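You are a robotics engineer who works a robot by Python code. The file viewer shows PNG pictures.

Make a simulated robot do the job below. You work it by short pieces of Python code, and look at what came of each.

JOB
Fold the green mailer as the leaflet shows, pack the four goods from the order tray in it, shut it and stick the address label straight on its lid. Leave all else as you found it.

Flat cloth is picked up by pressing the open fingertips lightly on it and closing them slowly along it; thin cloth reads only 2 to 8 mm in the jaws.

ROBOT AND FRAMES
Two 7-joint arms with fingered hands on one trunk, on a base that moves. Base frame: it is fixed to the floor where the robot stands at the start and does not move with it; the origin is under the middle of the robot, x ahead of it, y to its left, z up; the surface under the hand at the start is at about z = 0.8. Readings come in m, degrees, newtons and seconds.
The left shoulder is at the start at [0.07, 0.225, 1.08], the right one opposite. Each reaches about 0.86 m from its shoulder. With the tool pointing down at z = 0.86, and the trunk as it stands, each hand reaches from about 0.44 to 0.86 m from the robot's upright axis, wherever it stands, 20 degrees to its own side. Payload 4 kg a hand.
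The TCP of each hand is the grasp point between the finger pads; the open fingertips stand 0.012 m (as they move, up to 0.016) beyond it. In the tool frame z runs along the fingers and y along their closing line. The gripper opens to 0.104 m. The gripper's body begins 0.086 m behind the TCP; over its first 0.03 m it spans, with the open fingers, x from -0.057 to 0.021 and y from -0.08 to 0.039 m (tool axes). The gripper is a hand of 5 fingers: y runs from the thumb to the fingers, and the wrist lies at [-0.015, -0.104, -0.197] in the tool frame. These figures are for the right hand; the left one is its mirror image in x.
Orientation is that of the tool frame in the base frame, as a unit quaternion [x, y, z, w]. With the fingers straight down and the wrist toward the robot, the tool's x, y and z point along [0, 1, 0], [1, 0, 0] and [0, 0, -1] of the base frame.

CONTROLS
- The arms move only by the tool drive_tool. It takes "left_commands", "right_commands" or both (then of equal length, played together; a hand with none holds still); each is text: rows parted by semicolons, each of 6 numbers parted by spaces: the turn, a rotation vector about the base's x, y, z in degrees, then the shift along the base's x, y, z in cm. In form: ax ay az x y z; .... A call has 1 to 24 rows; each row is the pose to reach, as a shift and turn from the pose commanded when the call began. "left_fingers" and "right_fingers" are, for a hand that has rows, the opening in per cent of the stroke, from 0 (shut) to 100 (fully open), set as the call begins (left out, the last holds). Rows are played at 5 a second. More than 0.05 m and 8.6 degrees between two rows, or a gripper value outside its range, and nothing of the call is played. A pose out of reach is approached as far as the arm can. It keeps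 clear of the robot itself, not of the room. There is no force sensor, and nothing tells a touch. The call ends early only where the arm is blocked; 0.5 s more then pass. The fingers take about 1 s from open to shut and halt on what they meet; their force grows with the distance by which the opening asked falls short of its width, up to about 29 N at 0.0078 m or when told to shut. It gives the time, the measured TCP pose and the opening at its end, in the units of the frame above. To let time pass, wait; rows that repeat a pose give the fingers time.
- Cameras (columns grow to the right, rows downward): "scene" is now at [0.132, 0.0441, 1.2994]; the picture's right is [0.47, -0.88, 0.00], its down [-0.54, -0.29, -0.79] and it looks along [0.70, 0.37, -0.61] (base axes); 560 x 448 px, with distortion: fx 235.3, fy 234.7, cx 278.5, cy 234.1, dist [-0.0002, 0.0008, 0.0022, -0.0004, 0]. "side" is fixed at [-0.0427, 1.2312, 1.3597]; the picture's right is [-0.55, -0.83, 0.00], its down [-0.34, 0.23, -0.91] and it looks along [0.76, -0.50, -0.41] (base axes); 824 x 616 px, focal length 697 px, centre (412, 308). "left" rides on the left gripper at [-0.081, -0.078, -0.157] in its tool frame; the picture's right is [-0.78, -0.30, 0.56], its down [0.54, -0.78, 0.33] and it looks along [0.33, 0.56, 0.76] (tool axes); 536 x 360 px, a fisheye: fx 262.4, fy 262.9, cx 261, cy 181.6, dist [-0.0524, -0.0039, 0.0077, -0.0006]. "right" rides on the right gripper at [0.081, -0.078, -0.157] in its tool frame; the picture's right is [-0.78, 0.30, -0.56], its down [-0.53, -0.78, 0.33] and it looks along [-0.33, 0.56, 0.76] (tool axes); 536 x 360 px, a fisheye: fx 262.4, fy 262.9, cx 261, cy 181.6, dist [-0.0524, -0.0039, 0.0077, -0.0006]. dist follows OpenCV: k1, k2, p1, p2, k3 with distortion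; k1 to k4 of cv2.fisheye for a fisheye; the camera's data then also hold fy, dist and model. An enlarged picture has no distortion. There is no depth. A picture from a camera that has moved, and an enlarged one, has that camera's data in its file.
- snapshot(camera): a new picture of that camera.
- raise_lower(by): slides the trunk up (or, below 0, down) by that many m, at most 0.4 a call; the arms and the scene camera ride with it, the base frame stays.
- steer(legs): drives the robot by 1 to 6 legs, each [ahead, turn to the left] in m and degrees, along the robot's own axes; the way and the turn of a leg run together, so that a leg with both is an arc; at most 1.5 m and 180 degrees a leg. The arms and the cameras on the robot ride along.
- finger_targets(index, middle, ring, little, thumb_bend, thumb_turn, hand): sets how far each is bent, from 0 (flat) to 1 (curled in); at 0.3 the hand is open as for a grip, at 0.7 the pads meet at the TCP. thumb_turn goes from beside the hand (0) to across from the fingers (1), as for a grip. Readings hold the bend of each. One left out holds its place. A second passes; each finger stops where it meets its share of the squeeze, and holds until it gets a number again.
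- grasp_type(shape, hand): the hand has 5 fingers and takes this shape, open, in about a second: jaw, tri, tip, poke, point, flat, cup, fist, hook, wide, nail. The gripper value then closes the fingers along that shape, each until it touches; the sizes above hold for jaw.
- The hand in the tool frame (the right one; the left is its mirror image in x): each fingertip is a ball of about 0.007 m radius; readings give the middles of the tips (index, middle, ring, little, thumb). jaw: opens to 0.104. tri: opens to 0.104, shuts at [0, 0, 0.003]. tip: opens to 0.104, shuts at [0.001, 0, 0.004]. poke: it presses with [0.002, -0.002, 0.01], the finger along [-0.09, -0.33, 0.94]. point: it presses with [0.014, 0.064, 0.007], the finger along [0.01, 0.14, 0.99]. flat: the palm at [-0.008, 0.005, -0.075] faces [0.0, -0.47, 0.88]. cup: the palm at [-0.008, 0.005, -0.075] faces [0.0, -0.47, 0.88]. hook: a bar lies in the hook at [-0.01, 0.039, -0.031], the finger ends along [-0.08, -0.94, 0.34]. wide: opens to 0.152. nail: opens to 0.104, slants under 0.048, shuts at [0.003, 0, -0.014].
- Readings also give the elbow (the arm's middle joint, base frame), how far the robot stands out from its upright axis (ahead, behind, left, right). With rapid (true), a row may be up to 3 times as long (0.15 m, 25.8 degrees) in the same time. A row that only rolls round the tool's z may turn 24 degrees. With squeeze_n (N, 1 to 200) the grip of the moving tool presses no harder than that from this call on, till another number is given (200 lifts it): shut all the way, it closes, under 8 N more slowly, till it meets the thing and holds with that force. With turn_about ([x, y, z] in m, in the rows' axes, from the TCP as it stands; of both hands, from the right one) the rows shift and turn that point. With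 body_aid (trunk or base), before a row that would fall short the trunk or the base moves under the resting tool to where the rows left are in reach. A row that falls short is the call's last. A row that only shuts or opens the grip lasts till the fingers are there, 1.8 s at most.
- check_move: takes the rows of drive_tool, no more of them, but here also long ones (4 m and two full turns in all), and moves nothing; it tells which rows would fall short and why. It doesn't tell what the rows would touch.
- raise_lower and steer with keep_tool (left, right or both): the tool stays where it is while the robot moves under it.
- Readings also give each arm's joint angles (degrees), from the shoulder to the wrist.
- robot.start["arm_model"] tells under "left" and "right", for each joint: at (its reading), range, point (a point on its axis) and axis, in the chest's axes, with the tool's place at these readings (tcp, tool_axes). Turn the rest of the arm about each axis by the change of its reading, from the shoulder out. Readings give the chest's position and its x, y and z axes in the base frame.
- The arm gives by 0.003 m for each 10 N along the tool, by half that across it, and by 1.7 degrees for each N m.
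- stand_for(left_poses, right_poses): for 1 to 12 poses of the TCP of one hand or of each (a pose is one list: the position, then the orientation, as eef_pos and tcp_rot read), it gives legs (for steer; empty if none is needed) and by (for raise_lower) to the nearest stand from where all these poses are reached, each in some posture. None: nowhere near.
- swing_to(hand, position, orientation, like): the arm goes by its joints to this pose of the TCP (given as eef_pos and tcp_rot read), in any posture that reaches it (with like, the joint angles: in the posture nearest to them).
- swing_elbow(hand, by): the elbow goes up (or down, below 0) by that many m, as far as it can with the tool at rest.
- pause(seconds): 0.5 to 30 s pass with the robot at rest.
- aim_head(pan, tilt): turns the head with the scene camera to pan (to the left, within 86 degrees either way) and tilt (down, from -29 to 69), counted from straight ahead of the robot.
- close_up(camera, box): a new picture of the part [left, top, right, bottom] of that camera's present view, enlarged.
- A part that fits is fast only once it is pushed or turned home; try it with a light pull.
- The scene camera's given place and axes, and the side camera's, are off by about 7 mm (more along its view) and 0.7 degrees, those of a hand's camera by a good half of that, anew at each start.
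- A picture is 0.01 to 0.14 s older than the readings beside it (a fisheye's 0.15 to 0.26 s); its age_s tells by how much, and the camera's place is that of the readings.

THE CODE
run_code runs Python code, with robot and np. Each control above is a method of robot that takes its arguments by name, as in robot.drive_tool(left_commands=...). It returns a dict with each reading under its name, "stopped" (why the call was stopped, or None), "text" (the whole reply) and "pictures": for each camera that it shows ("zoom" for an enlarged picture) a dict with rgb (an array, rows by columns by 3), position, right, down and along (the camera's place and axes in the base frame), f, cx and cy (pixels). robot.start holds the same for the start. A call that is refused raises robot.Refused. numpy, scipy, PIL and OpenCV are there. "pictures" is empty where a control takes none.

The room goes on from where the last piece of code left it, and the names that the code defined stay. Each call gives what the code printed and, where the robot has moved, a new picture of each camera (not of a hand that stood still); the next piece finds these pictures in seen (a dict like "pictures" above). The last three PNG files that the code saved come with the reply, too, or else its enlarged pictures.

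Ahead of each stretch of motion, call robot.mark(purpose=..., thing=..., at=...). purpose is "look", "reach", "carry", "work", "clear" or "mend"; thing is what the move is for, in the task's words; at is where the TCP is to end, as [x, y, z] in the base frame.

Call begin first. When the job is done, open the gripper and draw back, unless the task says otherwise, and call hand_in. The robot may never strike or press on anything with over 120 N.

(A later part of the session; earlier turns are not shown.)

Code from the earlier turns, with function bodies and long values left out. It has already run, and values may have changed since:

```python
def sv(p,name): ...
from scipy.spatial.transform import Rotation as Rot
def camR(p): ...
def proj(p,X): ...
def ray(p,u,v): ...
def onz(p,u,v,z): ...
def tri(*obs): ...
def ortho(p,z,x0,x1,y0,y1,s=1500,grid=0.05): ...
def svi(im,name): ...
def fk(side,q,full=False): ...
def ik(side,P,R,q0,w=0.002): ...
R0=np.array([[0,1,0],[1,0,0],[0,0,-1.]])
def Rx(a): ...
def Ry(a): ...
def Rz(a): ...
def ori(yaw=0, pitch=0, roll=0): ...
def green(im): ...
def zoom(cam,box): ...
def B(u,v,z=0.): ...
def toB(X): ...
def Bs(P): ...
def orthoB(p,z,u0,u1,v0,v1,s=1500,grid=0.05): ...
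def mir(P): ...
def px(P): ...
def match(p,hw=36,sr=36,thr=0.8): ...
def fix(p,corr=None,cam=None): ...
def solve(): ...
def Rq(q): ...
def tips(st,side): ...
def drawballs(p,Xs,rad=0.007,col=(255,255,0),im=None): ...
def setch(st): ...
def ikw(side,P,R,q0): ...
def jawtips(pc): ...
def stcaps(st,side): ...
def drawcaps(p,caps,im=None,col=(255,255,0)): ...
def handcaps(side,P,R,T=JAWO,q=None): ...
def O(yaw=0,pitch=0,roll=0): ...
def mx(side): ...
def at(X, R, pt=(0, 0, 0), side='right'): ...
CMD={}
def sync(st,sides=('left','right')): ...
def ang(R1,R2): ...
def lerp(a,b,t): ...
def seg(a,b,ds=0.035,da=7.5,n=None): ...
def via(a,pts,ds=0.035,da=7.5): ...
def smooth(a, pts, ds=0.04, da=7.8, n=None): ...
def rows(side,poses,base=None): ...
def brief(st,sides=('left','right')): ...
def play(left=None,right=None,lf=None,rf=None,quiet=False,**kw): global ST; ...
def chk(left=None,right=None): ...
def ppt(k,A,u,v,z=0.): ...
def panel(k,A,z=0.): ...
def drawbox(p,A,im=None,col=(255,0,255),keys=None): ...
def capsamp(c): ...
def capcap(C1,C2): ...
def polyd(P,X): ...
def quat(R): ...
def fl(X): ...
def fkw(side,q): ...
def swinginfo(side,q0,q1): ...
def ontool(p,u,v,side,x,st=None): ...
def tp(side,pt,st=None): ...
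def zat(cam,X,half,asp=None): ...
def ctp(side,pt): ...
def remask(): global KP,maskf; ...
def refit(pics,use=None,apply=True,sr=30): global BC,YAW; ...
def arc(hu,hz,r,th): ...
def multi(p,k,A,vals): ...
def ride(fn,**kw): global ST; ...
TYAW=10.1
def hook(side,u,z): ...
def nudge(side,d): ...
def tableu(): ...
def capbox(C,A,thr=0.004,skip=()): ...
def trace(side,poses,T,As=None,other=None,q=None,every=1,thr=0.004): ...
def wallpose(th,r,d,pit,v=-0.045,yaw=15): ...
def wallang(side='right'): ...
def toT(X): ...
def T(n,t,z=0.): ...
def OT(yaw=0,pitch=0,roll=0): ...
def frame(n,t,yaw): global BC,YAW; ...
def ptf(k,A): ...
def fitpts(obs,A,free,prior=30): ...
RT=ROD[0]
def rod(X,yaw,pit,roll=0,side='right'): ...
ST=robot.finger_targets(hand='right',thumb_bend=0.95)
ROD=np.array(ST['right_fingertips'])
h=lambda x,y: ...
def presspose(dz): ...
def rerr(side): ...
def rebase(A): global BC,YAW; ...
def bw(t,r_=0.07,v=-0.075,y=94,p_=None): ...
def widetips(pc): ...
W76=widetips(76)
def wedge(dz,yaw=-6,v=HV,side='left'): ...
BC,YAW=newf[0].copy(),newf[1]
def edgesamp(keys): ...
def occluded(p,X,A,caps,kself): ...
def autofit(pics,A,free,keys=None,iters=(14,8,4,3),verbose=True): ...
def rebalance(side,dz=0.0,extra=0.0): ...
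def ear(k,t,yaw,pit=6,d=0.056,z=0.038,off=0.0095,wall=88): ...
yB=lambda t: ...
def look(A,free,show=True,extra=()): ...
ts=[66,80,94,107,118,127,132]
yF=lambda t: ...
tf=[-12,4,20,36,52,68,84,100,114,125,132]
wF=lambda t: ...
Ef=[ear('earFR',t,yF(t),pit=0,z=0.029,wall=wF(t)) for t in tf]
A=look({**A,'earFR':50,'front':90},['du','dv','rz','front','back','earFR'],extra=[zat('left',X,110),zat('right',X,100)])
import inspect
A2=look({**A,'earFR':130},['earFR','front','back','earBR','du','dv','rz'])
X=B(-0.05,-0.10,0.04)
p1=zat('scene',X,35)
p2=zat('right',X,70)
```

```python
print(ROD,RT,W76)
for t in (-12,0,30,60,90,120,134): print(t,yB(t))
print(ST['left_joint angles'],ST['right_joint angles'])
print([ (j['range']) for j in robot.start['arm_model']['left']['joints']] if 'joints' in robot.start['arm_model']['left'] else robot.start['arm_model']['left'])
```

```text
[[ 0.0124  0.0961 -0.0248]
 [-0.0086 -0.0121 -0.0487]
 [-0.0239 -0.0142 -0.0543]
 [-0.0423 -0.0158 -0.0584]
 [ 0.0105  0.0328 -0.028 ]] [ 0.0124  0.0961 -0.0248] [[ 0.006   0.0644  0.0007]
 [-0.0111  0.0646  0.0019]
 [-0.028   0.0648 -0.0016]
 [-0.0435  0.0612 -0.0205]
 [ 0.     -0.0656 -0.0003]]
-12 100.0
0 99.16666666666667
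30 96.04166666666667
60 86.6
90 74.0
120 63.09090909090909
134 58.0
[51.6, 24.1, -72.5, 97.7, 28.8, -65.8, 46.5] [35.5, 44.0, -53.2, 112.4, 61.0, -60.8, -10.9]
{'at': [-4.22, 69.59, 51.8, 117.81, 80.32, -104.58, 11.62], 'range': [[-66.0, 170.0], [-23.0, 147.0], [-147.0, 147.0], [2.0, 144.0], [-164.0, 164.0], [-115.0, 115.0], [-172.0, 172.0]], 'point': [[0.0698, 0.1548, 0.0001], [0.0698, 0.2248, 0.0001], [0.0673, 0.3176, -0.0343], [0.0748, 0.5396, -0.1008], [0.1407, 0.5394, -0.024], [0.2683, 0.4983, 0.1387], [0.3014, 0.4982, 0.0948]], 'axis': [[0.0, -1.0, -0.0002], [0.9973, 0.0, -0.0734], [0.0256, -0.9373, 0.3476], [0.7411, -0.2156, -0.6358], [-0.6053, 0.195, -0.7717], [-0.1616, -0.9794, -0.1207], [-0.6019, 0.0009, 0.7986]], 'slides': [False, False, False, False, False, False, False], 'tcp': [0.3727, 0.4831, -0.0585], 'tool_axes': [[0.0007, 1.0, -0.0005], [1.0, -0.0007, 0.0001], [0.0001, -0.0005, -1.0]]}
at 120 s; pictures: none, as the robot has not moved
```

```python
A={'front':87,'back':76,'earBR':87,'earFR':89}
qL=np.array(ST['left_joint angles']); qR=np.array(ST['right_joint angles'])
def tryL(k,yf,pit,wallf,ts=(-12,20,52,84,114,132),z=0.038,rl=0,q=None):
    q=qL.copy() if q is None else q
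    P=[ear(k,t,yf(t),pit,z=z,wall=wallf(t)) for t in ts]
    for p in seg(CMD['left'],P[0]): q,e,a=ikw('left',*p,q)
    As=[{**A,k:max(t,0),('front' if k[3]=='F' else 'back'):wallf(t)} for t in ts]
    return trace('left',P,ROD,As,q=q)
for y in (40,55,70,90):
    print('FL yaw',y); tryL('earFL',lambda t:y+(t/132)*8,6,wF)
for y0,y1 in ((100,58),(85,50),(70,40)):
    print('BL yaw',y0,y1); tryL('earBL',lambda t:np.interp(t,[0,134],[y0,y1]),6,lambda t:78)
```

```text
FL yaw 40
0 [ 53  49 -58  61 112 -69 -81]   {}
1 [ 57  42 -60  51 111 -72 -85]   {'earFL': ('f0b', -0.0)}
2 [ 60  36 -61  45 110 -73 -86]   {'earFL': ('f0b', 0.0)}
3 [ 60  35 -61  48 109 -72 -84]   {'earFL': ('f0b', 0.0)}
4 [ 58  37 -62  56 108 -70 -80]   {'earFL': ('f0b', 0.0)}
5 [ 57  40 -62  62 108 -69 -77]   {'earFL': ('f0b', -0.0)}
FL yaw 55
0 [  61   36  -59   36  109  -85 -101]   {}
1 [  70   21  -61    7  107  -90 -114] E0.2  {'earFL': ('f0b', -0.0)}
2 [  71   18  -62    7  107  -88 -113] E0.7  {'earFL': ('f0b', 0.0)}
3 [  71   16  -62    7  106  -88 -112] E0.5  {'earFL': ('f0b', 0.0)}
4 [  67   21  -62   25  107  -87 -104]   {'earFL': ('f0b', 0.0)}
5 [ 64  26 -62  37 107 -85 -98]   {'earFL': ('f0b', -0.0)}
FL yaw 70
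0 [  71   21  -62    7  103  -95 -124] E1.1  {}
1 [  72   19  -62    7  102  -92 -124] E2.2  {'earFL': ('f0b', -0.0)}
2 [  72   16  -63    7  102  -90 -123] E2.7  {'earFL': ('f0b', 0.0)}
3 [  73   13  -63    7  102  -90 -122] E2.5  {'earFL': ('f0b', 0.0)}
4 [  73   11  -64    7  102  -93 -122] E1.7  {'earFL': ('f0b', 0.0)}
5 [  72   11  -64    7  103  -95 -122] E1.1  {'earFL': ('f0b', -0.0)}
FL yaw 90
0 [  73   16  -65    7   97  -98 -137] E3.2  {}
1 [  74   14  -65    7   96  -95 -137] E4.4  {'earFL': ('f0b', -0.0)}
2 [  74   12  -66    7   96  -93 -136] E4.9  {'earFL': ('f0b', 0.0)}
3 [  74    9  -66    7   96  -93 -135] E4.8  {'earFL': ('f0b', 0.0)}
4 [  74    7  -67    7   97  -95 -135] E4.0  {'earFL': ('f0b', 0.0)}
5 [  74    6  -68    7   98  -97 -135] E3.3  {'earFL': ('f0b', -0.0)}
BL yaw 100 58
0 [  75    3  -58    7   86  -76 -137] E11.0  {}
1 [  75    6  -57    7   88  -79 -134] E9.2  {'earBL': ('f0b', -0.0)}
2 [  75    9  -57    7   93  -82 -126] E6.6  {'earBL': ('f0b', -0.0)}
3 [  74   10  -55    7   94  -85 -119] E3.9  {'earBL': ('f0b', 0.0)}
4 [  72    9  -53    7   95  -85 -111] E1.7  {'earBL': ('f0b', 0.0)}
5 [  72    9  -52    7   95  -84 -106] E0.6  {'earBL': ('f0b', 0.0)}
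BL yaw 85 50
0 [  74    6  -57    7   91  -74 -127] E9.3  {}
1 [  74    9  -56    7   93  -77 -124] E7.5  {'earBL': ('f0b', -0.0)}
2 [  74   11  -56    7   96  -81 -118] E5.0  {'earBL': ('f0b', -0.0)}
3 [  73   11  -55    7   98  -83 -111] E2.4  {'earBL': ('f0b', 0.0)}
4 [  72   11  -54    7   99  -84 -105] E0.3  {'earBL': ('f0b', 0.0)}
5 [ 64  20 -54  33  98 -78 -88]   {'earBL': ('f0b', 0.0)}
BL yaw 70 40
0 [  73    8  -54    7   94  -72 -116] E7.2  {'earBL': ('f0b', 0.9)}
1 [  73   11  -54    7   95  -75 -114] E5.5  {'earBL': ('f0b', -3.3)}
2 [  72   12  -54    7   98  -79 -109] E3.1  {'earBL': ('f0b', -0.0)}
3 [  72   13  -53    7   99  -82 -104] E0.6  {'earBL': ('f0b', 0.0)}
4 [ 60  26 -53  43  98 -73 -79]   {'earBL': ('f0b', 0.0)}
5 [ 57  29 -54  54  96 -68 -70]   {'earBL': ('f0b', 0.0)}
at 120 s; pictures: none, as the robot has not moved
```

```python
def isposes(v): return isinstance(v,list) and len(v)>1 and all(isinstance(p,tuple) and len(p)==2 and getattr(p[1],'shape',None)==(3,3) for p in v)
for k,v in list(globals().items()):
    if isposes(v): print(k,len(v),end='; ')
print(); print(ST['right_shape'],ST['left_shape'])
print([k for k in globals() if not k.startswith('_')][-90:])
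def descr(p,side='right',pt=RT):
    X=toB(p[0]+p[1]@(np.array(pt)*mx(side))); Rr=Rz(-YAW)@p[1]@R0.T; e=Rot.from_matrix(Rr).as_euler('ZYX',degrees=True)
    return X.round(3),(e*[1,-1,1]).round(0)
for nm in ('Eb','E','Ef'):
    if nm in globals() and isposes(globals()[nm]):
        print(nm); [print('  ',*descr(p)) for p in globals()[nm]]
```

```text
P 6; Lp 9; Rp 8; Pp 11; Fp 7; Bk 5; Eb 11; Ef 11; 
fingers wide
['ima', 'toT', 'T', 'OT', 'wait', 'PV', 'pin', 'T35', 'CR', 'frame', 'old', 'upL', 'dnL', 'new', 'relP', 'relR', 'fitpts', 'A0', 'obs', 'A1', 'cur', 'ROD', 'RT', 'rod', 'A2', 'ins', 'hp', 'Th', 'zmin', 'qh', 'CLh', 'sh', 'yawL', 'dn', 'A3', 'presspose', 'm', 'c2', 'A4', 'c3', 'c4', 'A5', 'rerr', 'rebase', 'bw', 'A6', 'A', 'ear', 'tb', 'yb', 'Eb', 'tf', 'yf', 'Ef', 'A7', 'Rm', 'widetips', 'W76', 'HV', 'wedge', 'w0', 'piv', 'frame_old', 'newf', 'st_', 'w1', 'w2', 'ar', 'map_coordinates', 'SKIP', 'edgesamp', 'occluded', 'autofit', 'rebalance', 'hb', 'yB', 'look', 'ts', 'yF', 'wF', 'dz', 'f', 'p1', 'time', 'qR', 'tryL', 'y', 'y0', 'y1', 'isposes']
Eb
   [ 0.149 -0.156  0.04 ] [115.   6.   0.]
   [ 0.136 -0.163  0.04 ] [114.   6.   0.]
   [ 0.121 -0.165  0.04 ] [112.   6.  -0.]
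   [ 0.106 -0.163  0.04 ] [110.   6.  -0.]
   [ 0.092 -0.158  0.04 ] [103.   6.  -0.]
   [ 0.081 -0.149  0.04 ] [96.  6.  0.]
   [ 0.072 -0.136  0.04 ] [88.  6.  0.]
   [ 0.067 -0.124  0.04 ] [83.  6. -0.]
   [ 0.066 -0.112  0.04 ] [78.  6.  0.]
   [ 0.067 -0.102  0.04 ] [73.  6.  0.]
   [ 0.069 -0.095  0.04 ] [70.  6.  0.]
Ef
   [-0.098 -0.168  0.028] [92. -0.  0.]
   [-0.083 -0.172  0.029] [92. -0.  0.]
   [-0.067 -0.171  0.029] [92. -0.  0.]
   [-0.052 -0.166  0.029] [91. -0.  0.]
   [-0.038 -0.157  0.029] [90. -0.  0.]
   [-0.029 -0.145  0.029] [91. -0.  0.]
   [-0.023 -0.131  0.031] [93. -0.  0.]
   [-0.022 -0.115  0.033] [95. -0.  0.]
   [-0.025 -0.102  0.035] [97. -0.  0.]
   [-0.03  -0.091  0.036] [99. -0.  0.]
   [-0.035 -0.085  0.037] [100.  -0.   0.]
at 120 s; pictures: none, as the robot has not moved
```

```python
print(ts); 
for nm in ('P','Bk','Rp'):
    print(nm); [print('  ',*descr(p)) for p in globals()[nm]]
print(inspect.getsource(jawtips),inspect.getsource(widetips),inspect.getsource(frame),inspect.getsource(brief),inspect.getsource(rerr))
print(ST['text'][:1500])
```

```text
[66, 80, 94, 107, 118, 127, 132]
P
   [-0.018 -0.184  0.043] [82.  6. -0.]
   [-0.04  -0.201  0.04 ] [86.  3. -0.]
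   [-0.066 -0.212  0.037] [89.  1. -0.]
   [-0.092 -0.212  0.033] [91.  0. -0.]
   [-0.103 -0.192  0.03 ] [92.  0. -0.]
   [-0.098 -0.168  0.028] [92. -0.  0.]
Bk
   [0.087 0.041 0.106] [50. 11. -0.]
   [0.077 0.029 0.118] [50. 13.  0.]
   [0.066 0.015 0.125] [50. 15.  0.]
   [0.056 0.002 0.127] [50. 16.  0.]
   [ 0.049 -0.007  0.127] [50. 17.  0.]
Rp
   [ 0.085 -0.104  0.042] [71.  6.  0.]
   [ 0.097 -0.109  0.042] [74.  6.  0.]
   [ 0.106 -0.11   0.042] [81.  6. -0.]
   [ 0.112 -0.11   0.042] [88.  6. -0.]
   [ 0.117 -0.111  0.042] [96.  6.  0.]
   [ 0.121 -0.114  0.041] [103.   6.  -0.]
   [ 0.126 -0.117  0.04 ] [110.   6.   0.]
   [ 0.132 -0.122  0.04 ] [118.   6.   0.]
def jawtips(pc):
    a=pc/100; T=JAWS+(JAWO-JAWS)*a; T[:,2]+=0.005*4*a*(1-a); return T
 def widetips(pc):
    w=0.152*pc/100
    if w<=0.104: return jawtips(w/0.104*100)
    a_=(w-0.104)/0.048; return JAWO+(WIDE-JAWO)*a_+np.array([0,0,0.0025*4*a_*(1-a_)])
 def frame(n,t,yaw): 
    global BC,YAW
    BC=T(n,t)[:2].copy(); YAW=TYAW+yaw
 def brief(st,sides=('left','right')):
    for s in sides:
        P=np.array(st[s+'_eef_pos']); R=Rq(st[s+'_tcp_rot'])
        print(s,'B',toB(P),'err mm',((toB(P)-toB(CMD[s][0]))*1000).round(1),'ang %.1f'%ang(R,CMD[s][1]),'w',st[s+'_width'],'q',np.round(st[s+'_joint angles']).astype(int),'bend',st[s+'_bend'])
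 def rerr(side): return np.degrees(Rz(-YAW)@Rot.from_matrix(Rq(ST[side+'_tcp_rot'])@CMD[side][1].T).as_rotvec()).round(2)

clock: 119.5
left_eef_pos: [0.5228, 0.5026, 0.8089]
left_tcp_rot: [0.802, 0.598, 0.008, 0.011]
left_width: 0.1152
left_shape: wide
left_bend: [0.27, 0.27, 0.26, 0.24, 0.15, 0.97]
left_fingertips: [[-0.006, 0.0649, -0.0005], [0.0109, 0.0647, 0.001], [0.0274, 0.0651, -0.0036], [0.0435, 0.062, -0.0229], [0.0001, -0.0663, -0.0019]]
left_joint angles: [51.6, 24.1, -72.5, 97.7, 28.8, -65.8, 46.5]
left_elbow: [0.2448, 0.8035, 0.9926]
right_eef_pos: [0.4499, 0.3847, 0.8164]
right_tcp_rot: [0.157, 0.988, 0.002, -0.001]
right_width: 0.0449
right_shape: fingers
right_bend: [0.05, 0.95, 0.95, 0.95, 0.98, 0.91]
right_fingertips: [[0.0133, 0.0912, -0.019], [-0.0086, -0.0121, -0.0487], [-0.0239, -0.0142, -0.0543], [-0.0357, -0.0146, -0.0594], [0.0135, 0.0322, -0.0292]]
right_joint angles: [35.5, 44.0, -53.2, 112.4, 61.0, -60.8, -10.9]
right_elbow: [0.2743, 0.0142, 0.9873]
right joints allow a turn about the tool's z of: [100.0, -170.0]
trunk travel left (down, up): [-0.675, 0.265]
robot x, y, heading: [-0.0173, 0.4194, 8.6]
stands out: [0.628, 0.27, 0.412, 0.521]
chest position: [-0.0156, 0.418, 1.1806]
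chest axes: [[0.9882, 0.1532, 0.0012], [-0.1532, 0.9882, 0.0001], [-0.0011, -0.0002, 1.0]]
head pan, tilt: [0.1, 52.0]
at 120 s; pictures: none, as the robot has not moved
```

```python
A={'front':84,'back':76,'earBR':87,'earFR':88}
OLD=(BC.copy(),YAW)
Rr=[Ef[9],Ef[8],Ef[7],Ef[6]]
r1=rod((-0.028,-0.150,0.06),88,0); r2=rod((-0.05,-0.13,0.135),62,0)
Rr+=smooth(Ef[6],[r1,r2])
l1=(CMD['left'][0]+[0,0,0.125]+Rz(YAW)@[-0.005,0.01,0],O(-8,0))
lw=at(T(0.07,0.30,0.16),OT(-60,6),RT,'left')
Ll=[CMD['left']]*3+smooth(CMD['left'],[l1,lw],ds=0.042)
print(len(Rr),len(Ll), T(0.07,0.30,0.16))
trace('right',Rr,ROD,A); trace('left',Ll,W76,A); chk(left=Ll,right=Rr)
```

```text
9 15 [0.4609 0.8069 0.963 ]
0 [ 35  45 -53 113  60 -60 -10]   {'earFR': ('f0a', -7.4)}
1 [ 33  47 -52 115  60 -59  -9]   {'earFR': ('f0b', -8.0)}
2 [ 31  50 -51 117  59 -58  -7]   {'earFR': ('f0b', -8.0)}
3 [ 28  53 -50 120  57 -56  -4]   {'earFR': ('f0b', 3.8)}
4 [ 26  55 -48 127  52 -60   7]   {}
5 [ 26  54 -46 133  45 -67  19]   {}
6 [ 27  50 -46 138  39 -76  29]   {}
7 [ 30  45 -48 141  35 -86  38] E0.3  {}
8 [ 37  38 -53 141  34 -96  48] E1.2  {}
0 [ 51  24 -73  97  28 -65  47]   {'floor': ('thb', -8.9), 'front': ('thb', 2.8), 'back': ('f0b', 1.7), 'table': ('thb', -9.0)}
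1 [ 51  24 -73  97  28 -65  47]   {'floor': ('thb', -8.9), 'front': ('thb', 2.8), 'back': ('f0b', 1.7), 'table': ('thb', -9.0)}
2 [ 51  24 -73  97  28 -65  47]   {'floor': ('thb', -8.9), 'front': ('thb', 2.8), 'back': ('f0b', 1.7), 'table': ('thb', -9.0)}
3 [ 55  26 -72 100  36 -66  39]   {'front': ('thb', 4.0)}
4 [ 59  29 -70 102  46 -66  31]   {'front': ('thb', 0.2)}
5 [ 60  35 -68 105  54 -65  24]   {}
6 [ 60  42 -66 108  60 -63  16]   {}
7 [ 60  48 -64 109  67 -60   8]   {}
8 [ 59  54 -62 110  74 -58   0]   {}
9 [ 57  60 -60 109  81 -56  -9]   {}
10 [ 55  66 -58 108  89 -55 -19]   {}
11 [ 52  70 -56 105  97 -54 -29]   {}
12 [ 50  74 -54 102 105 -55 -40]   {}
13 [ 48  77 -53  97 112 -57 -50]   {}
14 [ 47  80 -52  92 119 -60 -60]   {}
right hand would fall short: row 9, 10, 11, 12, 13, 14, 15 (row 9: joint 4 at its end (1 is at the shoulder); short by 0.008 m and 2.0 degrees; the last pose is in reach with the trunk moved by 0.05 m; with body_aid the robot looks for a place from which the rows are in reach)
left fingertips at the last pose, as now bent (base frame): [[0.447, 0.832, 0.936], [0.46, 0.843, 0.935], [0.473, 0.854, 0.938], [0.481, 0.868, 0.958], [0.368, 0.936, 0.923]]
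right fingertips at the last pose, as now bent (base frame): [[0.433, 0.447, 0.94], [0.355, 0.369, 0.962], [0.361, 0.355, 0.967], [0.368, 0.346, 0.972], [0.379, 0.412, 0.943]]
at 120 s; pictures: scene, right, side
```

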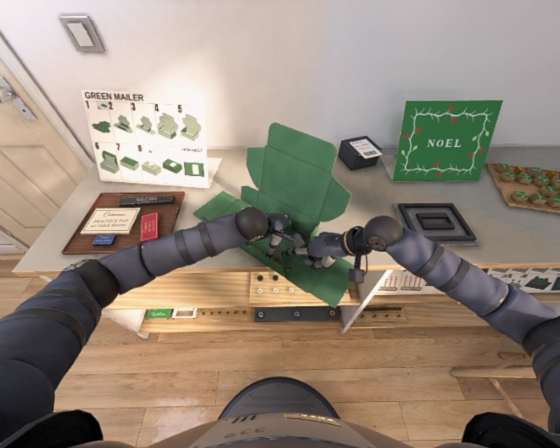

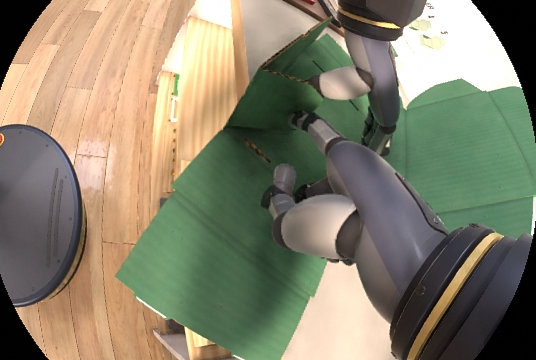

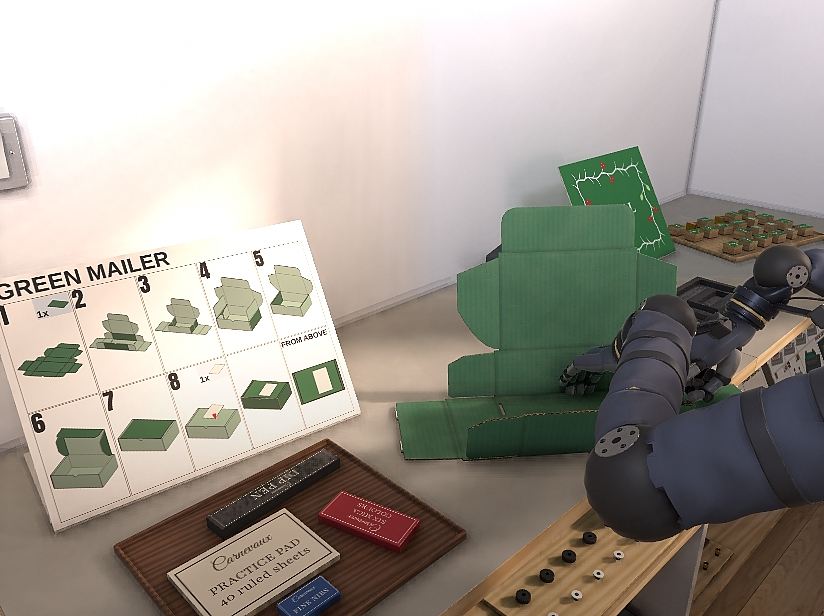

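```python
Rr=[Ef[9],Ef[8],Ef[7],Ef[6]]
r1=rod((-0.022,-0.142,0.06),93,0); r2=rod((-0.01,-0.12,0.115),88,0)
Rr+=smooth(Ef[6],[r1,r2],ds=0.03)
r3=(B(-0.04,-0.11,0.125),O(45,0)); pre=(B(-0.079,0.0,0.115),O(0,0))
Rr2=smooth(Rr[-1],[r3,pre],da=8.2)
l1=(CMD['left'][0]+[0,0,0.125]+Rz(YAW)@[0.0,0.01,0],O(-8,0))
Ll=[CMD['left']]*2+smooth(CMD['left'],[l1,lw],ds=0.042)
n1=len(Rr); print(n1,len(Rr2),len(Ll))
qq=qL.copy(); LC=[]
for p in Ll+[Ll[-1]]*10:
    qq,_,_=ikw('left',*p,qq); LC.append(handcaps('left',*p,W76,qq))
q=trace('right',Rr,ROD,A,other=LC[:n1]); trace('right',Rr2,jawtips(50),A,other=LC[n1:],q=q); chk(left=Ll,right=Rr+Rr2)
```

```text
7 11 14
0 [ 35  45 -53 113  60 -60 -10]  (0.03, 'f0b', 'tha') {'earFR': ('f0a', -7.4)}
1 [ 33  47 -52 115  60 -59  -9]  (0.041, 'f0b', 'tha') {'earFR': ('f0b', -8.0)}
2 [ 31  50 -51 117  59 -58  -7]  (0.07, 'f0b', 'thb') {'earFR': ('f0b', -8.0)}
3 [ 28  53 -50 120  57 -56  -4]  (0.108, 'f0b', 'thb') {'earFR': ('f0b', 3.8)}
4 [ 30  55 -49 123  59 -59  -1]  (0.126, 'f0b', 'f0b') {}
5 [ 33  54 -47 125  60 -63   3]  (0.129, 'f0b', 'f0b') {}
6 [ 37  52 -46 127  60 -68   8]  (0.139, 'f0b', 'f0b') {}
0 [ 38  47 -47 128  51 -74  20]  (0.197, 'f0a', 'f0b') {}
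1 [ 40  41 -49 128  43 -81  30]  (0.21, 'f0a', 'f0b') {}
2 [ 41  35 -51 128  36 -89  39]  (0.226, 'f0a', 'f0b') {}
3 [ 43  29 -53 126  30 -96  47]  (0.246, 'f0a', 'f0b') {}
4 [  45   22  -55  123   24 -102   54]  (0.268, 'f0a', 'f0b') {}
5 [  46   16  -57  120   18 -108   61]  (0.274, 'cam', 'f0a') {}
6 [  51   12  -62  115   18 -112   71]  (0.269, 'cam', 'f0a') {}
7 [  62   11  -74  109   27 -112   89]  (0.237, 'cam', 'f0a') {}
8 [  70    6  -81  102   35 -112  103]  (0.206, 'cam', 'f0a') {}
9 [  75    1  -86   94   41 -112  113]  (0.178, 'cam', 'f0a') {}
10 [  78   -5  -89   86   47 -112  120]  (0.154, 'cam', 'f0a') {}
every row is in reach
left fingertips at the last pose, as now bent (base frame): [[0.447, 0.832, 0.936], [0.46, 0.843, 0.935], [0.473, 0.854, 0.938], [0.481, 0.868, 0.958], [0.368, 0.936, 0.923]]
right fingertips at the last pose, as now bent (base frame): [[0.559, 0.541, 0.944], [0.453, 0.573, 0.967], [0.443, 0.561, 0.972], [0.439, 0.551, 0.977], [0.502, 0.572, 0.947]]
at 120 s; pictures: scene, side
```

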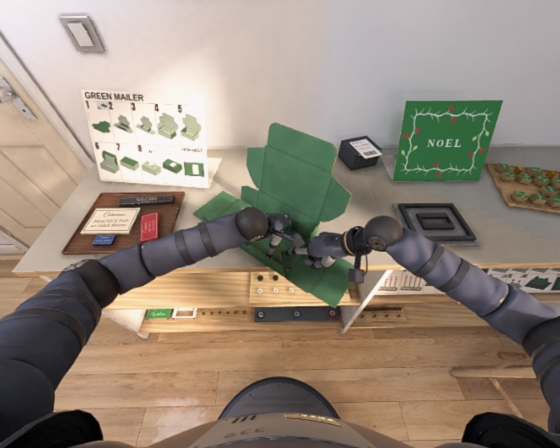

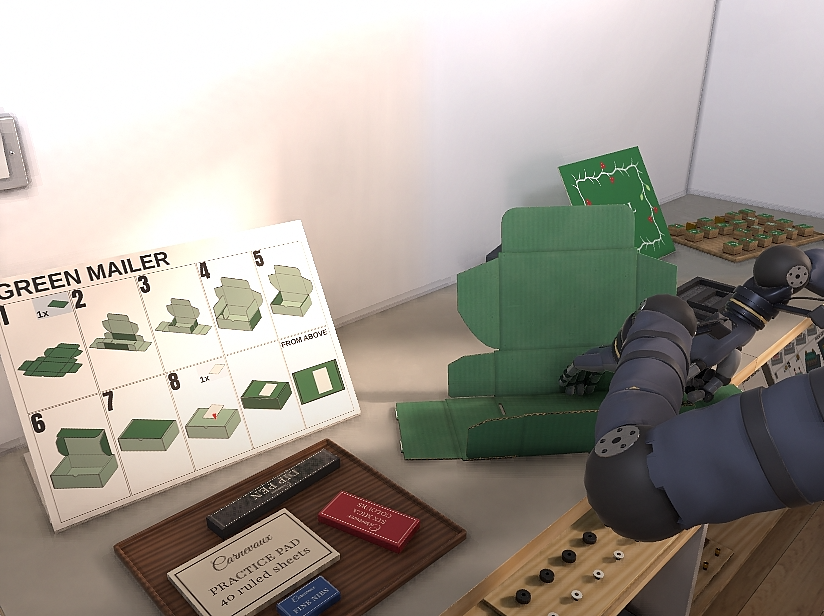

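```python
n0,t0=toT(B(0,0))[:2]; y0=YAW-TYAW; print(n0,t0,y0)
def turnpath(side,v,roll,a,b,z=0.042,n=10,lift=0.0,u=-0.0775):
    global BC,YAW
    keep=(BC.copy(),YAW); out=[]
    for s in np.linspace(0,1,n+1):
        frame(*(np.array(a)+(np.array(b)-np.array(a))*s)); out.append((B(u,v,z+lift*np.sin(np.pi*s)**0.5 if 0<s<1 else z),O(0,0,roll)))
    BC,YAW=keep; return out
for v,roll in ((0.0,0),(0.03,0),(0.03,20),(0.03,-20),(0.03,30)):
    P=turnpath('left',v,roll,(n0,t0,y0),(0.095,0.0,36)); q=qL.copy(); print(v,roll,'wrist',toB(P[0][0]+P[0][1]@[0.015,-0.104,-0.197]).round(2))
    for i,p in enumerate(P):
        q,e,a=ikw('left',*p,q)
        if i in(0,5,8,10): print('  ',q.round().astype(int),round(e,1),round(a,1))
```

```text
0.09884141432370717 0.02184844568392135 -38.1
0.0 0 wrist [-0.18  0.01  0.24]
   [ 53  41 -71 112  44 -62  33] 0.0 0.0
   [ 48  22 -71 112  18 -95  73] 0.0 0.0
   [  48    8  -70  101   11 -110   89] 0.0 0.0
   [  63    3  -84   90   29 -112  115] 0.0 0.0
0.03 0 wrist [-0.18  0.04  0.24]
   [ 54  44 -70 109  48 -59  28] 0.0 0.0
   [ 48  27 -70 115  19 -93  72] 0.0 0.0
   [  46   13  -70  107   11 -111   89] 0.0 0.0
   [  66    7  -89   98   35 -112  121] 0.0 0.0
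0.03 20 wrist [-0.18 -0.02  0.23]
   [ 56  39 -78 115  25 -72  34] 0.0 0.0
   [  52   17  -76  107   13 -110   64] 0.0 0.0
   [  73    5  -98   93   44 -112  102] 0.0 0.0
   [  78   -4 -102   79   57 -112  114] 0.0 0.0
0.03 -20 wrist [-0.18  0.11  0.22]
   [ 45  43 -56  99  72 -55  11] 0.0 0.0
   [ 32  34 -53 119  22 -74  69] 0.0 0.0
   [ 30  19 -57 117   1 -94  89] 0.0 0.0
   [  30    8  -59  111   -9 -106   99] 0.0 0.0
0.03 30 wrist [-0.18 -0.06  0.22]
   [ 57  35 -82 116  16 -80  35] 0.0 0.0
   [  66   12  -93  102   25 -112   74] 0.0 0.0
   [  79   -2 -106   84   54 -112  100] 0.0 0.0
   [  81  -11 -109   68   67 -112  107] 0.0 0.0
at 120 s; pictures: none, as the robot has not moved
```

```python
Rr=[Ef[9],Ef[8],Ef[7],Ef[6]]
r1=rod((-0.022,-0.142,0.06),93,0); rw=(T(0.02,-0.22,0.125),OT(42,0))
Rr+=smooth(Ef[6],[r1,rod((-0.005,-0.15,0.11),88,0),rw],ds=0.035)
PIN=(B(-0.0785,0.03,0.042),O(0,0,-20))
l1=(CMD['left'][0]+[0,0,0.115]+Rz(YAW)@[0.0,0.015,0],O(-5,0,-6)); l2=(B(-0.080,0.04,0.118),O(0,0,-18))
La=[CMD['left']]*3+seg(CMD['left'],lerp(CMD['left'],l1,0.3),n=1)
Lb=smooth(La[-1],[l1,l2,PIN],ds=0.035)
print(len(Rr),len(La),len(Lb))
q=trace('right',Rr,ROD,A); q=trace('left',La,W76,A); trace('left',Lb,widetips(45),A,q=q); chk(left=La+Lb,right=Rr)
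```

```text
9 4 7
0 [ 35  45 -53 113  60 -60 -10]   {'earFR': ('f0a', -7.4)}
1 [ 33  47 -52 115  60 -59  -9]   {'earFR': ('f0b', -8.0)}
2 [ 31  50 -51 117  59 -58  -7]   {'earFR': ('f0b', -8.0)}
3 [ 28  53 -50 120  57 -56  -4]   {'earFR': ('f0b', 3.8)}
4 [ 30  56 -48 124  60 -59  -1]   {}
5 [ 32  58 -46 127  62 -62   3]   {}
6 [ 35  59 -43 126  65 -65   5]   {}
7 [ 38  59 -42 122  67 -66   4]   {}
8 [ 41  58 -41 117  69 -68   3]   {}
0 [ 51  24 -73  97  28 -65  47]   {'floor': ('thb', -8.9), 'front': ('thb', 2.8), 'back': ('f0b', 1.7), 'table': ('thb', -9.0)}
1 [ 51  24 -73  97  28 -65  47]   {'floor': ('thb', -8.9), 'front': ('thb', 2.8), 'back': ('f0b', 1.7), 'table': ('thb', -9.0)}
2 [ 51  24 -73  97  28 -65  47]   {'floor': ('thb', -8.9), 'front': ('thb', 2.8), 'back': ('f0b', 1.7), 'table': ('thb', -9.0)}
3 [ 54  26 -71  99  37 -64  40]   {}
0 [ 58  28 -69  99  46 -64  33]   {}
1 [ 60  30 -66 100  55 -65  27]   {}
2 [ 60  35 -63 101  63 -64  22]   {}
3 [ 58  40 -61 103  69 -63  20]   {}
4 [ 54  45 -59 103  74 -60  17]   {}
5 [ 51  46 -59 102  75 -56  14]   {}
6 [ 48  45 -60  99  74 -52  12]   {}
every row is in reach
left fingertips at the last pose, as now bent (base frame): [[0.537, 0.566, 0.848], [0.545, 0.579, 0.841], [0.553, 0.594, 0.838], [0.56, 0.614, 0.852], [0.425, 0.633, 0.847]]
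right fingertips at the last pose, as now bent (base frame): [[0.552, 0.37, 0.954], [0.502, 0.271, 0.977], [0.512, 0.26, 0.982], [0.522, 0.254, 0.987], [0.512, 0.32, 0.957]]
at 120 s; pictures: scene, side
```

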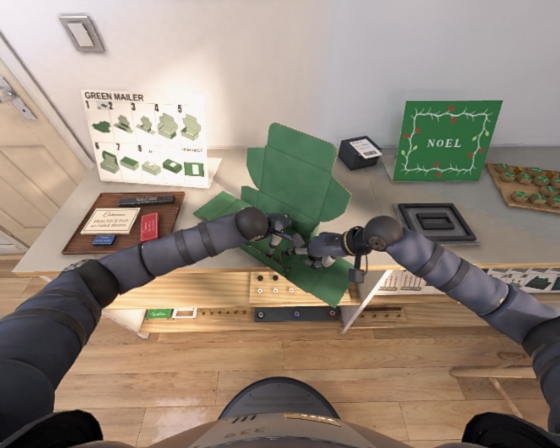

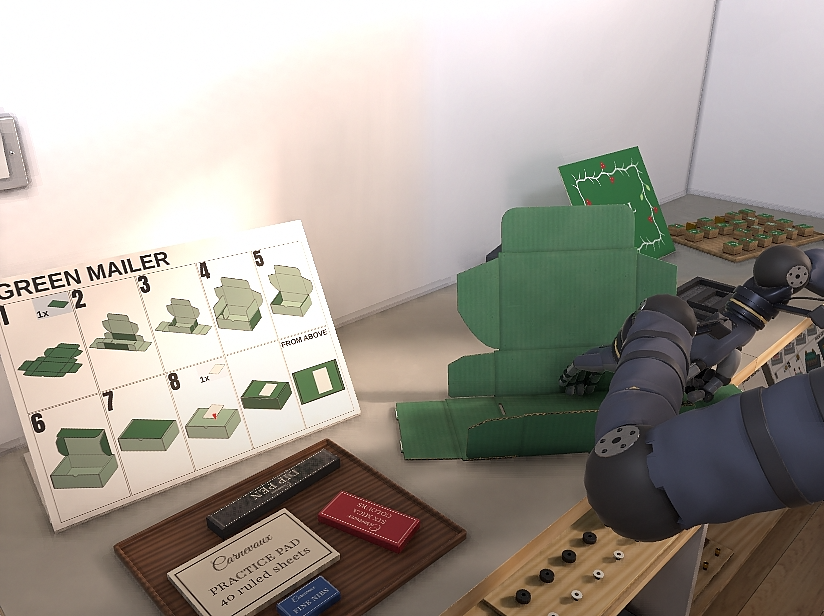

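```python
robot.mark(purpose='clear',thing='front-right ear of the mailer',at=list(map(float,Rr[3][0])))
ok=play(left=La,right=Rr[:4],quiet=True)
robot.mark(purpose='reach',thing='front wall of the mailer',at=list(map(float,PIN[0])))
if ok: play(left=Lb,right=Rr[4:],lf=42)
A=look(A,['earFR','front','back','earBR','du','dv','rz'],extra=[zat('right',B(0,-0.1,0.04),120)])
```

```text
left B [-0.0774  0.0284  0.0425] err mm [ 1.1 -1.6  0.5] ang 0.3 w 0.0649 q [ 49  45 -62 100  75 -51  12] bend [0.45, 0.46, 0.45, 0.45, 0.45, 0.99]
right B [ 0.0855 -0.2398  0.1249] err mm [-1.6 -0.9 -0.1] ang 0.4 w 0.0522 q [ 41  58 -40 118  69 -68   3] bend [0.0, 0.95, 0.95, 0.95, 0.98, 0.91]
n [110, 97, 59] med 0.72 {'front': 79.3, 'back': 75.7, 'earBR': 85.6, 'earFR': 91.0, 'du': -0.1, 'dv': 0.5, 'rz': 0.1}
at 124 s; pictures: scene, right, left, side, a.png, b.png
```

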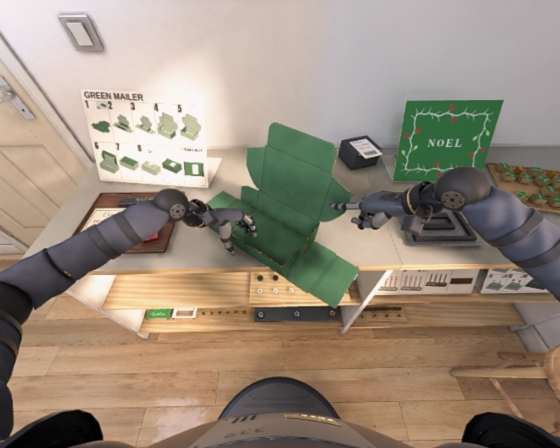

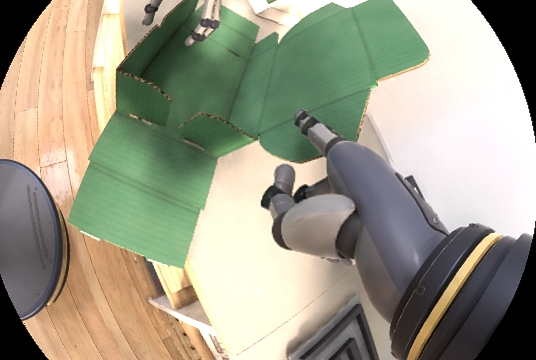

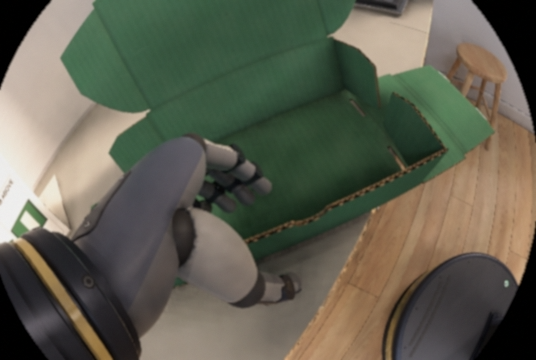

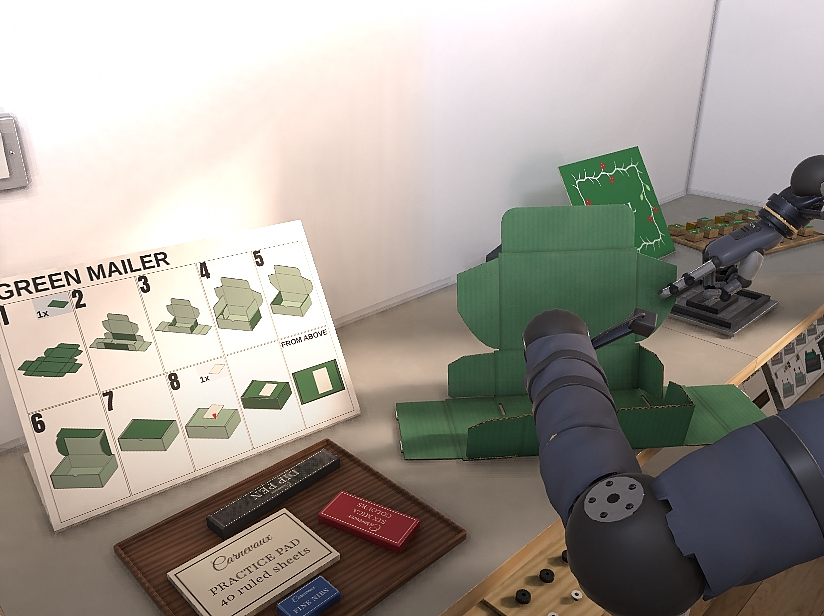

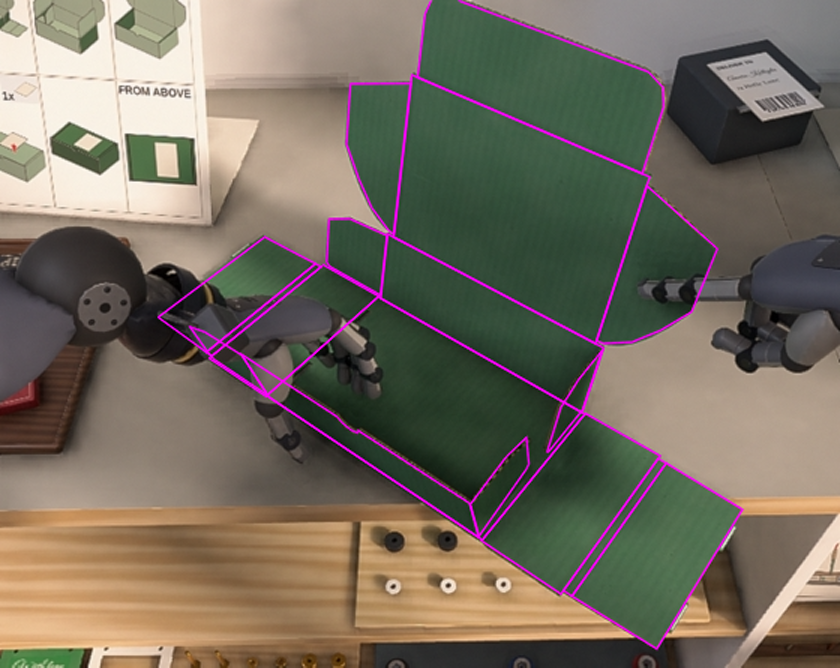

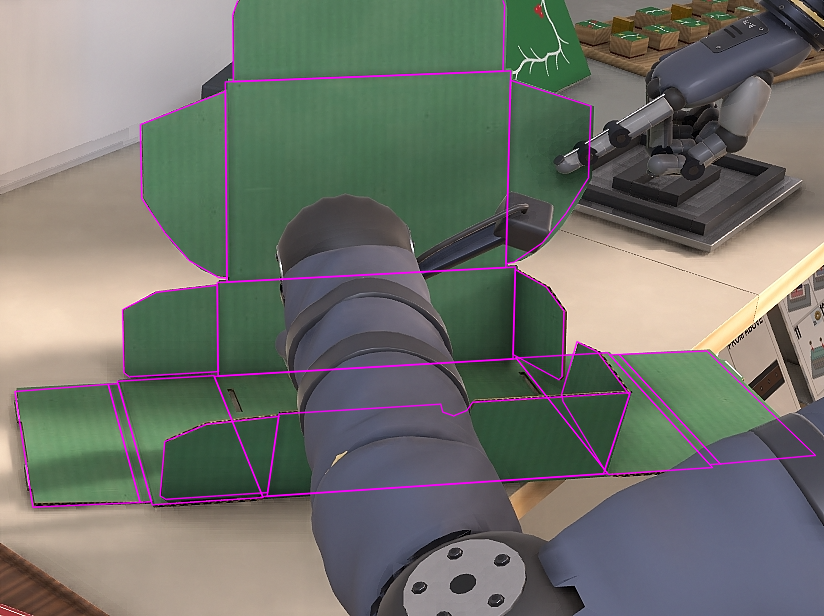

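```python
robot.mark(purpose='reach',thing='front wall of the mailer',at=list(map(float,PIN[0])))
play(left=[PIN]*3,lf=0,squeeze_n=20)
print(tips(ST,'left'))
P=turnpath('left',0.03,-20,(n0,t0,y0),(0.097,0.0,35),n=14,lift=0.003,u=-0.0785)[1:]
if ST['left_width']<0.008:
    robot.mark(purpose='carry',thing='mailer blank',at=list(map(float,P[-1][0])))
    play(left=P,right=[CMD['right']],rf=76)
    print(ST['right_shape'])
    frame(0.097,0.0,33)
    A={'front':85,'back':76,'earBR':86,'earFR':91}
    A=look(A,['du','dv','rz','front','back'])
```

```text
left B [-0.0782  0.0286  0.042 ] err mm [ 0.3 -1.4 -0. ] ang 0.4 w 0.0 q [ 49  45 -62 100  75 -51  12] bend [0.7, 0.71, 0.71, 0.72, 0.68, 1.0]
[[0.4831 0.5918 0.8436]
 [0.4906 0.6069 0.8397]
 [0.4978 0.6222 0.8347]
 [0.5049 0.6388 0.8426]
 [0.474  0.6027 0.8437]]
left B [-0.039  -0.086   0.0428] err mm [ 0.5 -1.3  0.8] ang 0.2 w 0.0 q [  35   12  -64  111   -3 -105  104] bend [0.7, 0.71, 0.71, 0.72, 0.69, 1.0]
right B [ 0.0853 -0.24    0.1248] err mm [-1.9 -1.  -0.2] ang 0.4 w 0.0001 q [ 41  58 -40 118  69 -68   3] bend [0.01, 0.0, 0.0, 0.01, 0.7, 0.0]
flat
n [52, 74] med 0.31 {'front': 88.3, 'back': 77.2, 'earBR': 86.0, 'earFR': 91.0, 'du': -2.8, 'dv': 2.5, 'rz': 4.9}
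at 130 s; pictures: scene, right, left, side, a.png, b.png
```

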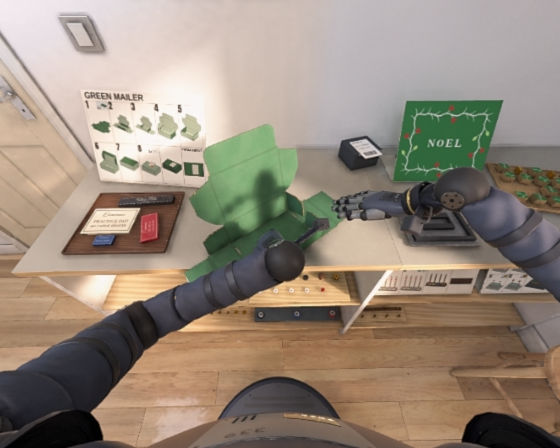

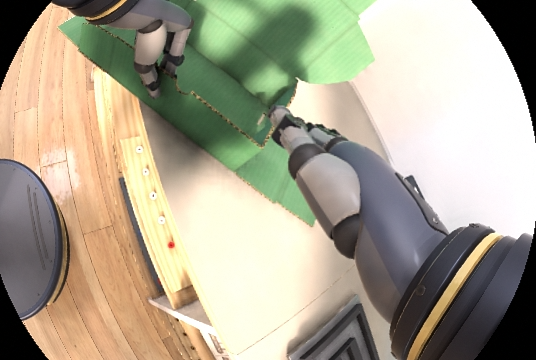

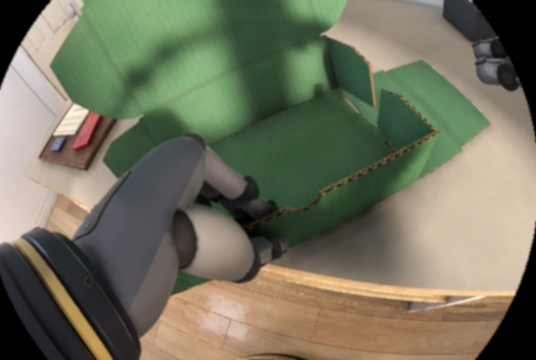

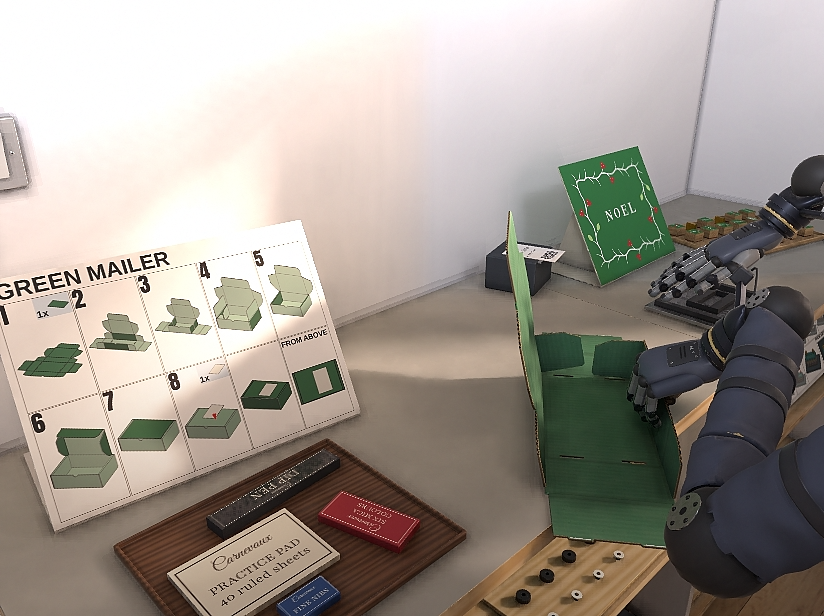

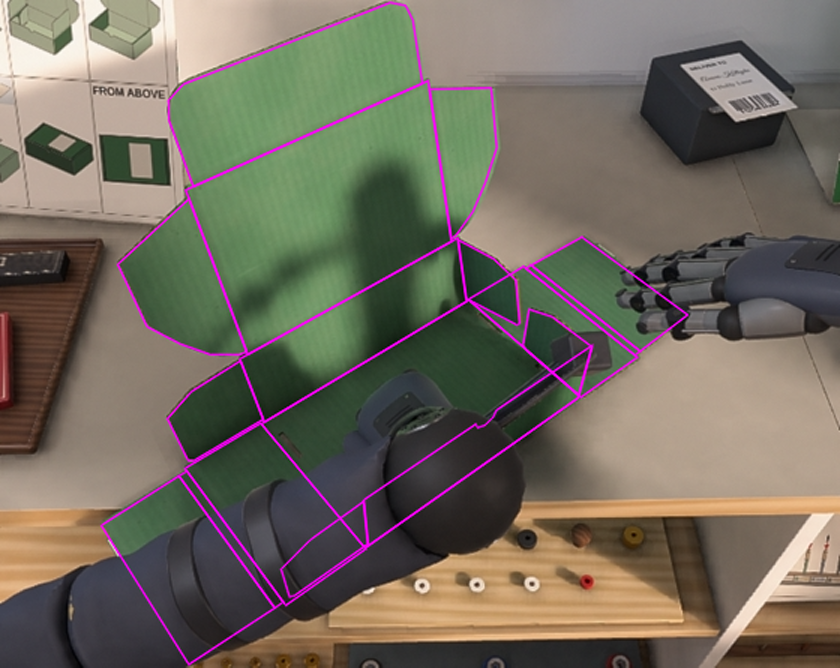

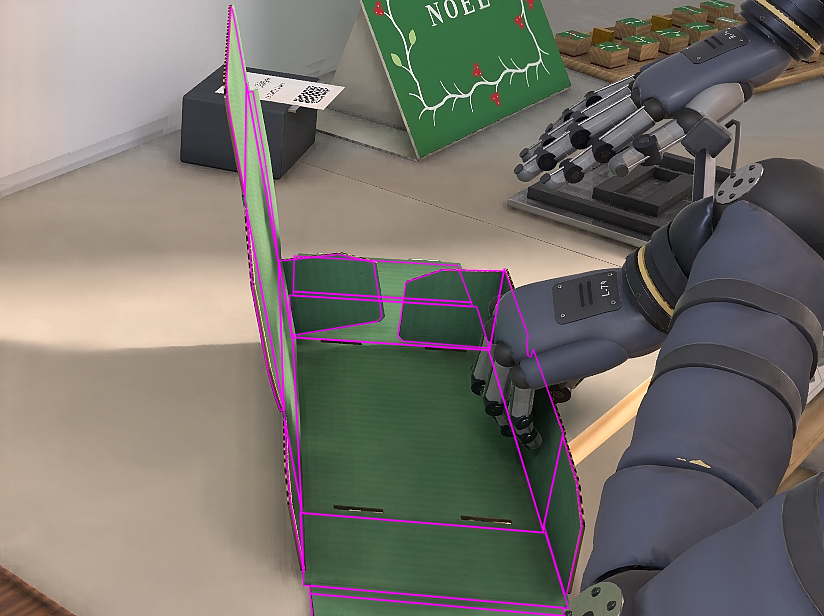

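```python
A=autofit([zat('scene',B(0,0,0.09),95),zat('side',B(0,0,0.09),150),zat('left',B(0,-0.05,0.04),150),zat('right',B(0,0,0.04),150)],A,['du','dv','rz','front','back','earBR','earFR'])
rebase(A); A={k:v for k,v in A.items() if k not in('du','dv','rz')}
qL=np.array(ST['left_joint angles']); qR=np.array(ST['right_joint angles'])
tsB=[-14,2,18,34,50,66,80,94,107,118,127,133]
wB=lambda t: np.interp(t,[0,40,90,133],[78,82,80,76])
EB=[ear('earBL',t,yB(t),3,z=0.030,wall=wB(t)) for t in tsB]
l1=(CMD['left'][0]+Rz(YAW)@[0,0.025,0.075],O(-8,0,-18))
l2=at(B(0.02,0.25,0.13),O(-60,3),RT,'left'); l3=at(B(0.112,0.215,0.06),O(-98,3),RT,'left')
La=smooth(CMD['left'],[l1,l2],da=8.2); Lb=smooth(l2,[l3,EB[0]],da=8.2)
w_=wedge(0.002,6,0.038,'right'); 
Ra=smooth(CMD['right'],[(B(-0.005,-0.04,0.135),O(6,0)),(B(0.0,0.038,0.115),O(6,0)),w_])
print(len(La),len(Lb),len(Ra))
q=trace('left',La,widetips(42),A); q=trace('left',Lb,ROD,A,q=q)
qq=qR.copy()
qq=trace('right',Ra,W76,A); RC=handcaps('right',*w_,W76,qq)
trace('left',EB,ROD,[{**A,'earBL':max(t,0),'back':wB(t)} for t in tsB],other=RC,q=q)
```

```text
n [55, 71, 24, 28] med 0.42 {'front': 87.5, 'back': 77.5, 'earBR': 86.9, 'earFR': 95.8, 'du': -1.2, 'dv': 2.1, 'rz': 5.2}
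centre n,t [0.0948 0.0011] yaw 38.2
9 6 10
0 [  38   13  -62  117    1 -111  100]   {}
1 [  42   19  -63  125    8 -112   98]   {}
2 [  41   27  -61  132   12 -110   93]   {}
3 [  40   36  -60  139   17 -105   88]   {}
4 [ 46  47 -64 141  26 -96  86] E1.0  {}
5 [ 62  60 -80 141  36 -79  84] E2.2  {}
6 [  82   73 -102  141   41  -59   75] E2.8  {}
7 [  98   84 -121  141   47  -46   57] E2.8  {}
8 [ 107   98 -129  141   57  -42   31] E2.4  {}
0 [ 106   97 -130  141   50  -40   30]   {}
1 [ 105   92 -130  131   66  -32   10]   {}
2 [ 104   86 -130  121   86  -28  -14]   {}
3 [  97   80 -126  110  109  -28  -41]   {}
4 [  89   72 -119   99  124  -31  -60]   {}
5 [  84   66 -117   94  127  -29  -63]   {}
0 [ 45  51 -43 115  65 -72   6]   {}
1 [ 49  44 -46 112  62 -74   8]   {}
2 [ 52  38 -48 108  59 -75   9]   {}
3 [ 54  32 -51 104  57 -76  10]   {}
4 [ 56  27 -53  99  54 -76  11]   {}
5 [ 57  21 -55  96  51 -76  13]   {}
6 [ 56  18 -57  97  48 -76  17]   {}
7 [ 53  17 -59  97  44 -74  18]   {}
8 [ 50  17 -61  95  41 -70  18]   {'front': ('thb', 2.8)}
9 [ 47  17 -63  92  39 -65  17]   {'floor': ('f1b', 1.0), 'front': ('thb', 1.2), 'back': ('f2b', 2.4), 'table': ('f1b', 4.0)}
0 [  84   66 -117   94  127  -29  -63]  (0.108, 'f0b', 'f0b') {}
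1 [  87   68 -120   99  123  -26  -58]  (0.108, 'f0b', 'f0b') {'earBL': ('f0b', -0.2)}
2 [  90   69 -124  104  116  -22  -49]  (0.104, 'f0b', 'f0a') {'earBL': ('f0b', -0.0)}
3 [  94   68 -129  108  107  -19  -37]  (0.098, 'f0b', 'f0a') {'earBL': ('f0b', 0.0)}
4 [  90   70 -125  114   79  -18   -6]  (0.09, 'f0b', 'f0a') {'earBL': ('f0b', -0.0)}
5 [  80   70 -114  120   52  -25   24]  (0.08, 'f0b', 'f0a') {'earBL': ('f0b', 0.0)}
6 [  73   69 -108  124   38  -32   41]  (0.07, 'f0b', 'f0a') {'earBL': ('f0b', 0.0)}
7 [  69   66 -104  126   29  -40   54]  (0.057, 'f0b', 'f0a') {'earBL': ('f0b', -0.0)}
8 [  67   62 -101  127   25  -46   61]  (0.045, 'f0b', 'f0a') {'earBL': ('f0b', -0.0)}
9 [  66   59 -100  127   23  -52   67]  (0.035, 'f0b', 'f0a') {'earBL': ('f0b', 0.0)}
10 [ 66  56 -99 126  22 -56  70]  (0.026, 'f0b', 'f0a') {'earBL': ('f0b', -0.0)}
11 [ 65  54 -98 125  22 -58  73]  (0.021, 'f0b', 'f0a') {'earBL': ('f0b', -0.0)}
at 130 s; pictures: 352_zoom.png, 354_zoom.png, 356_zoom.png
```

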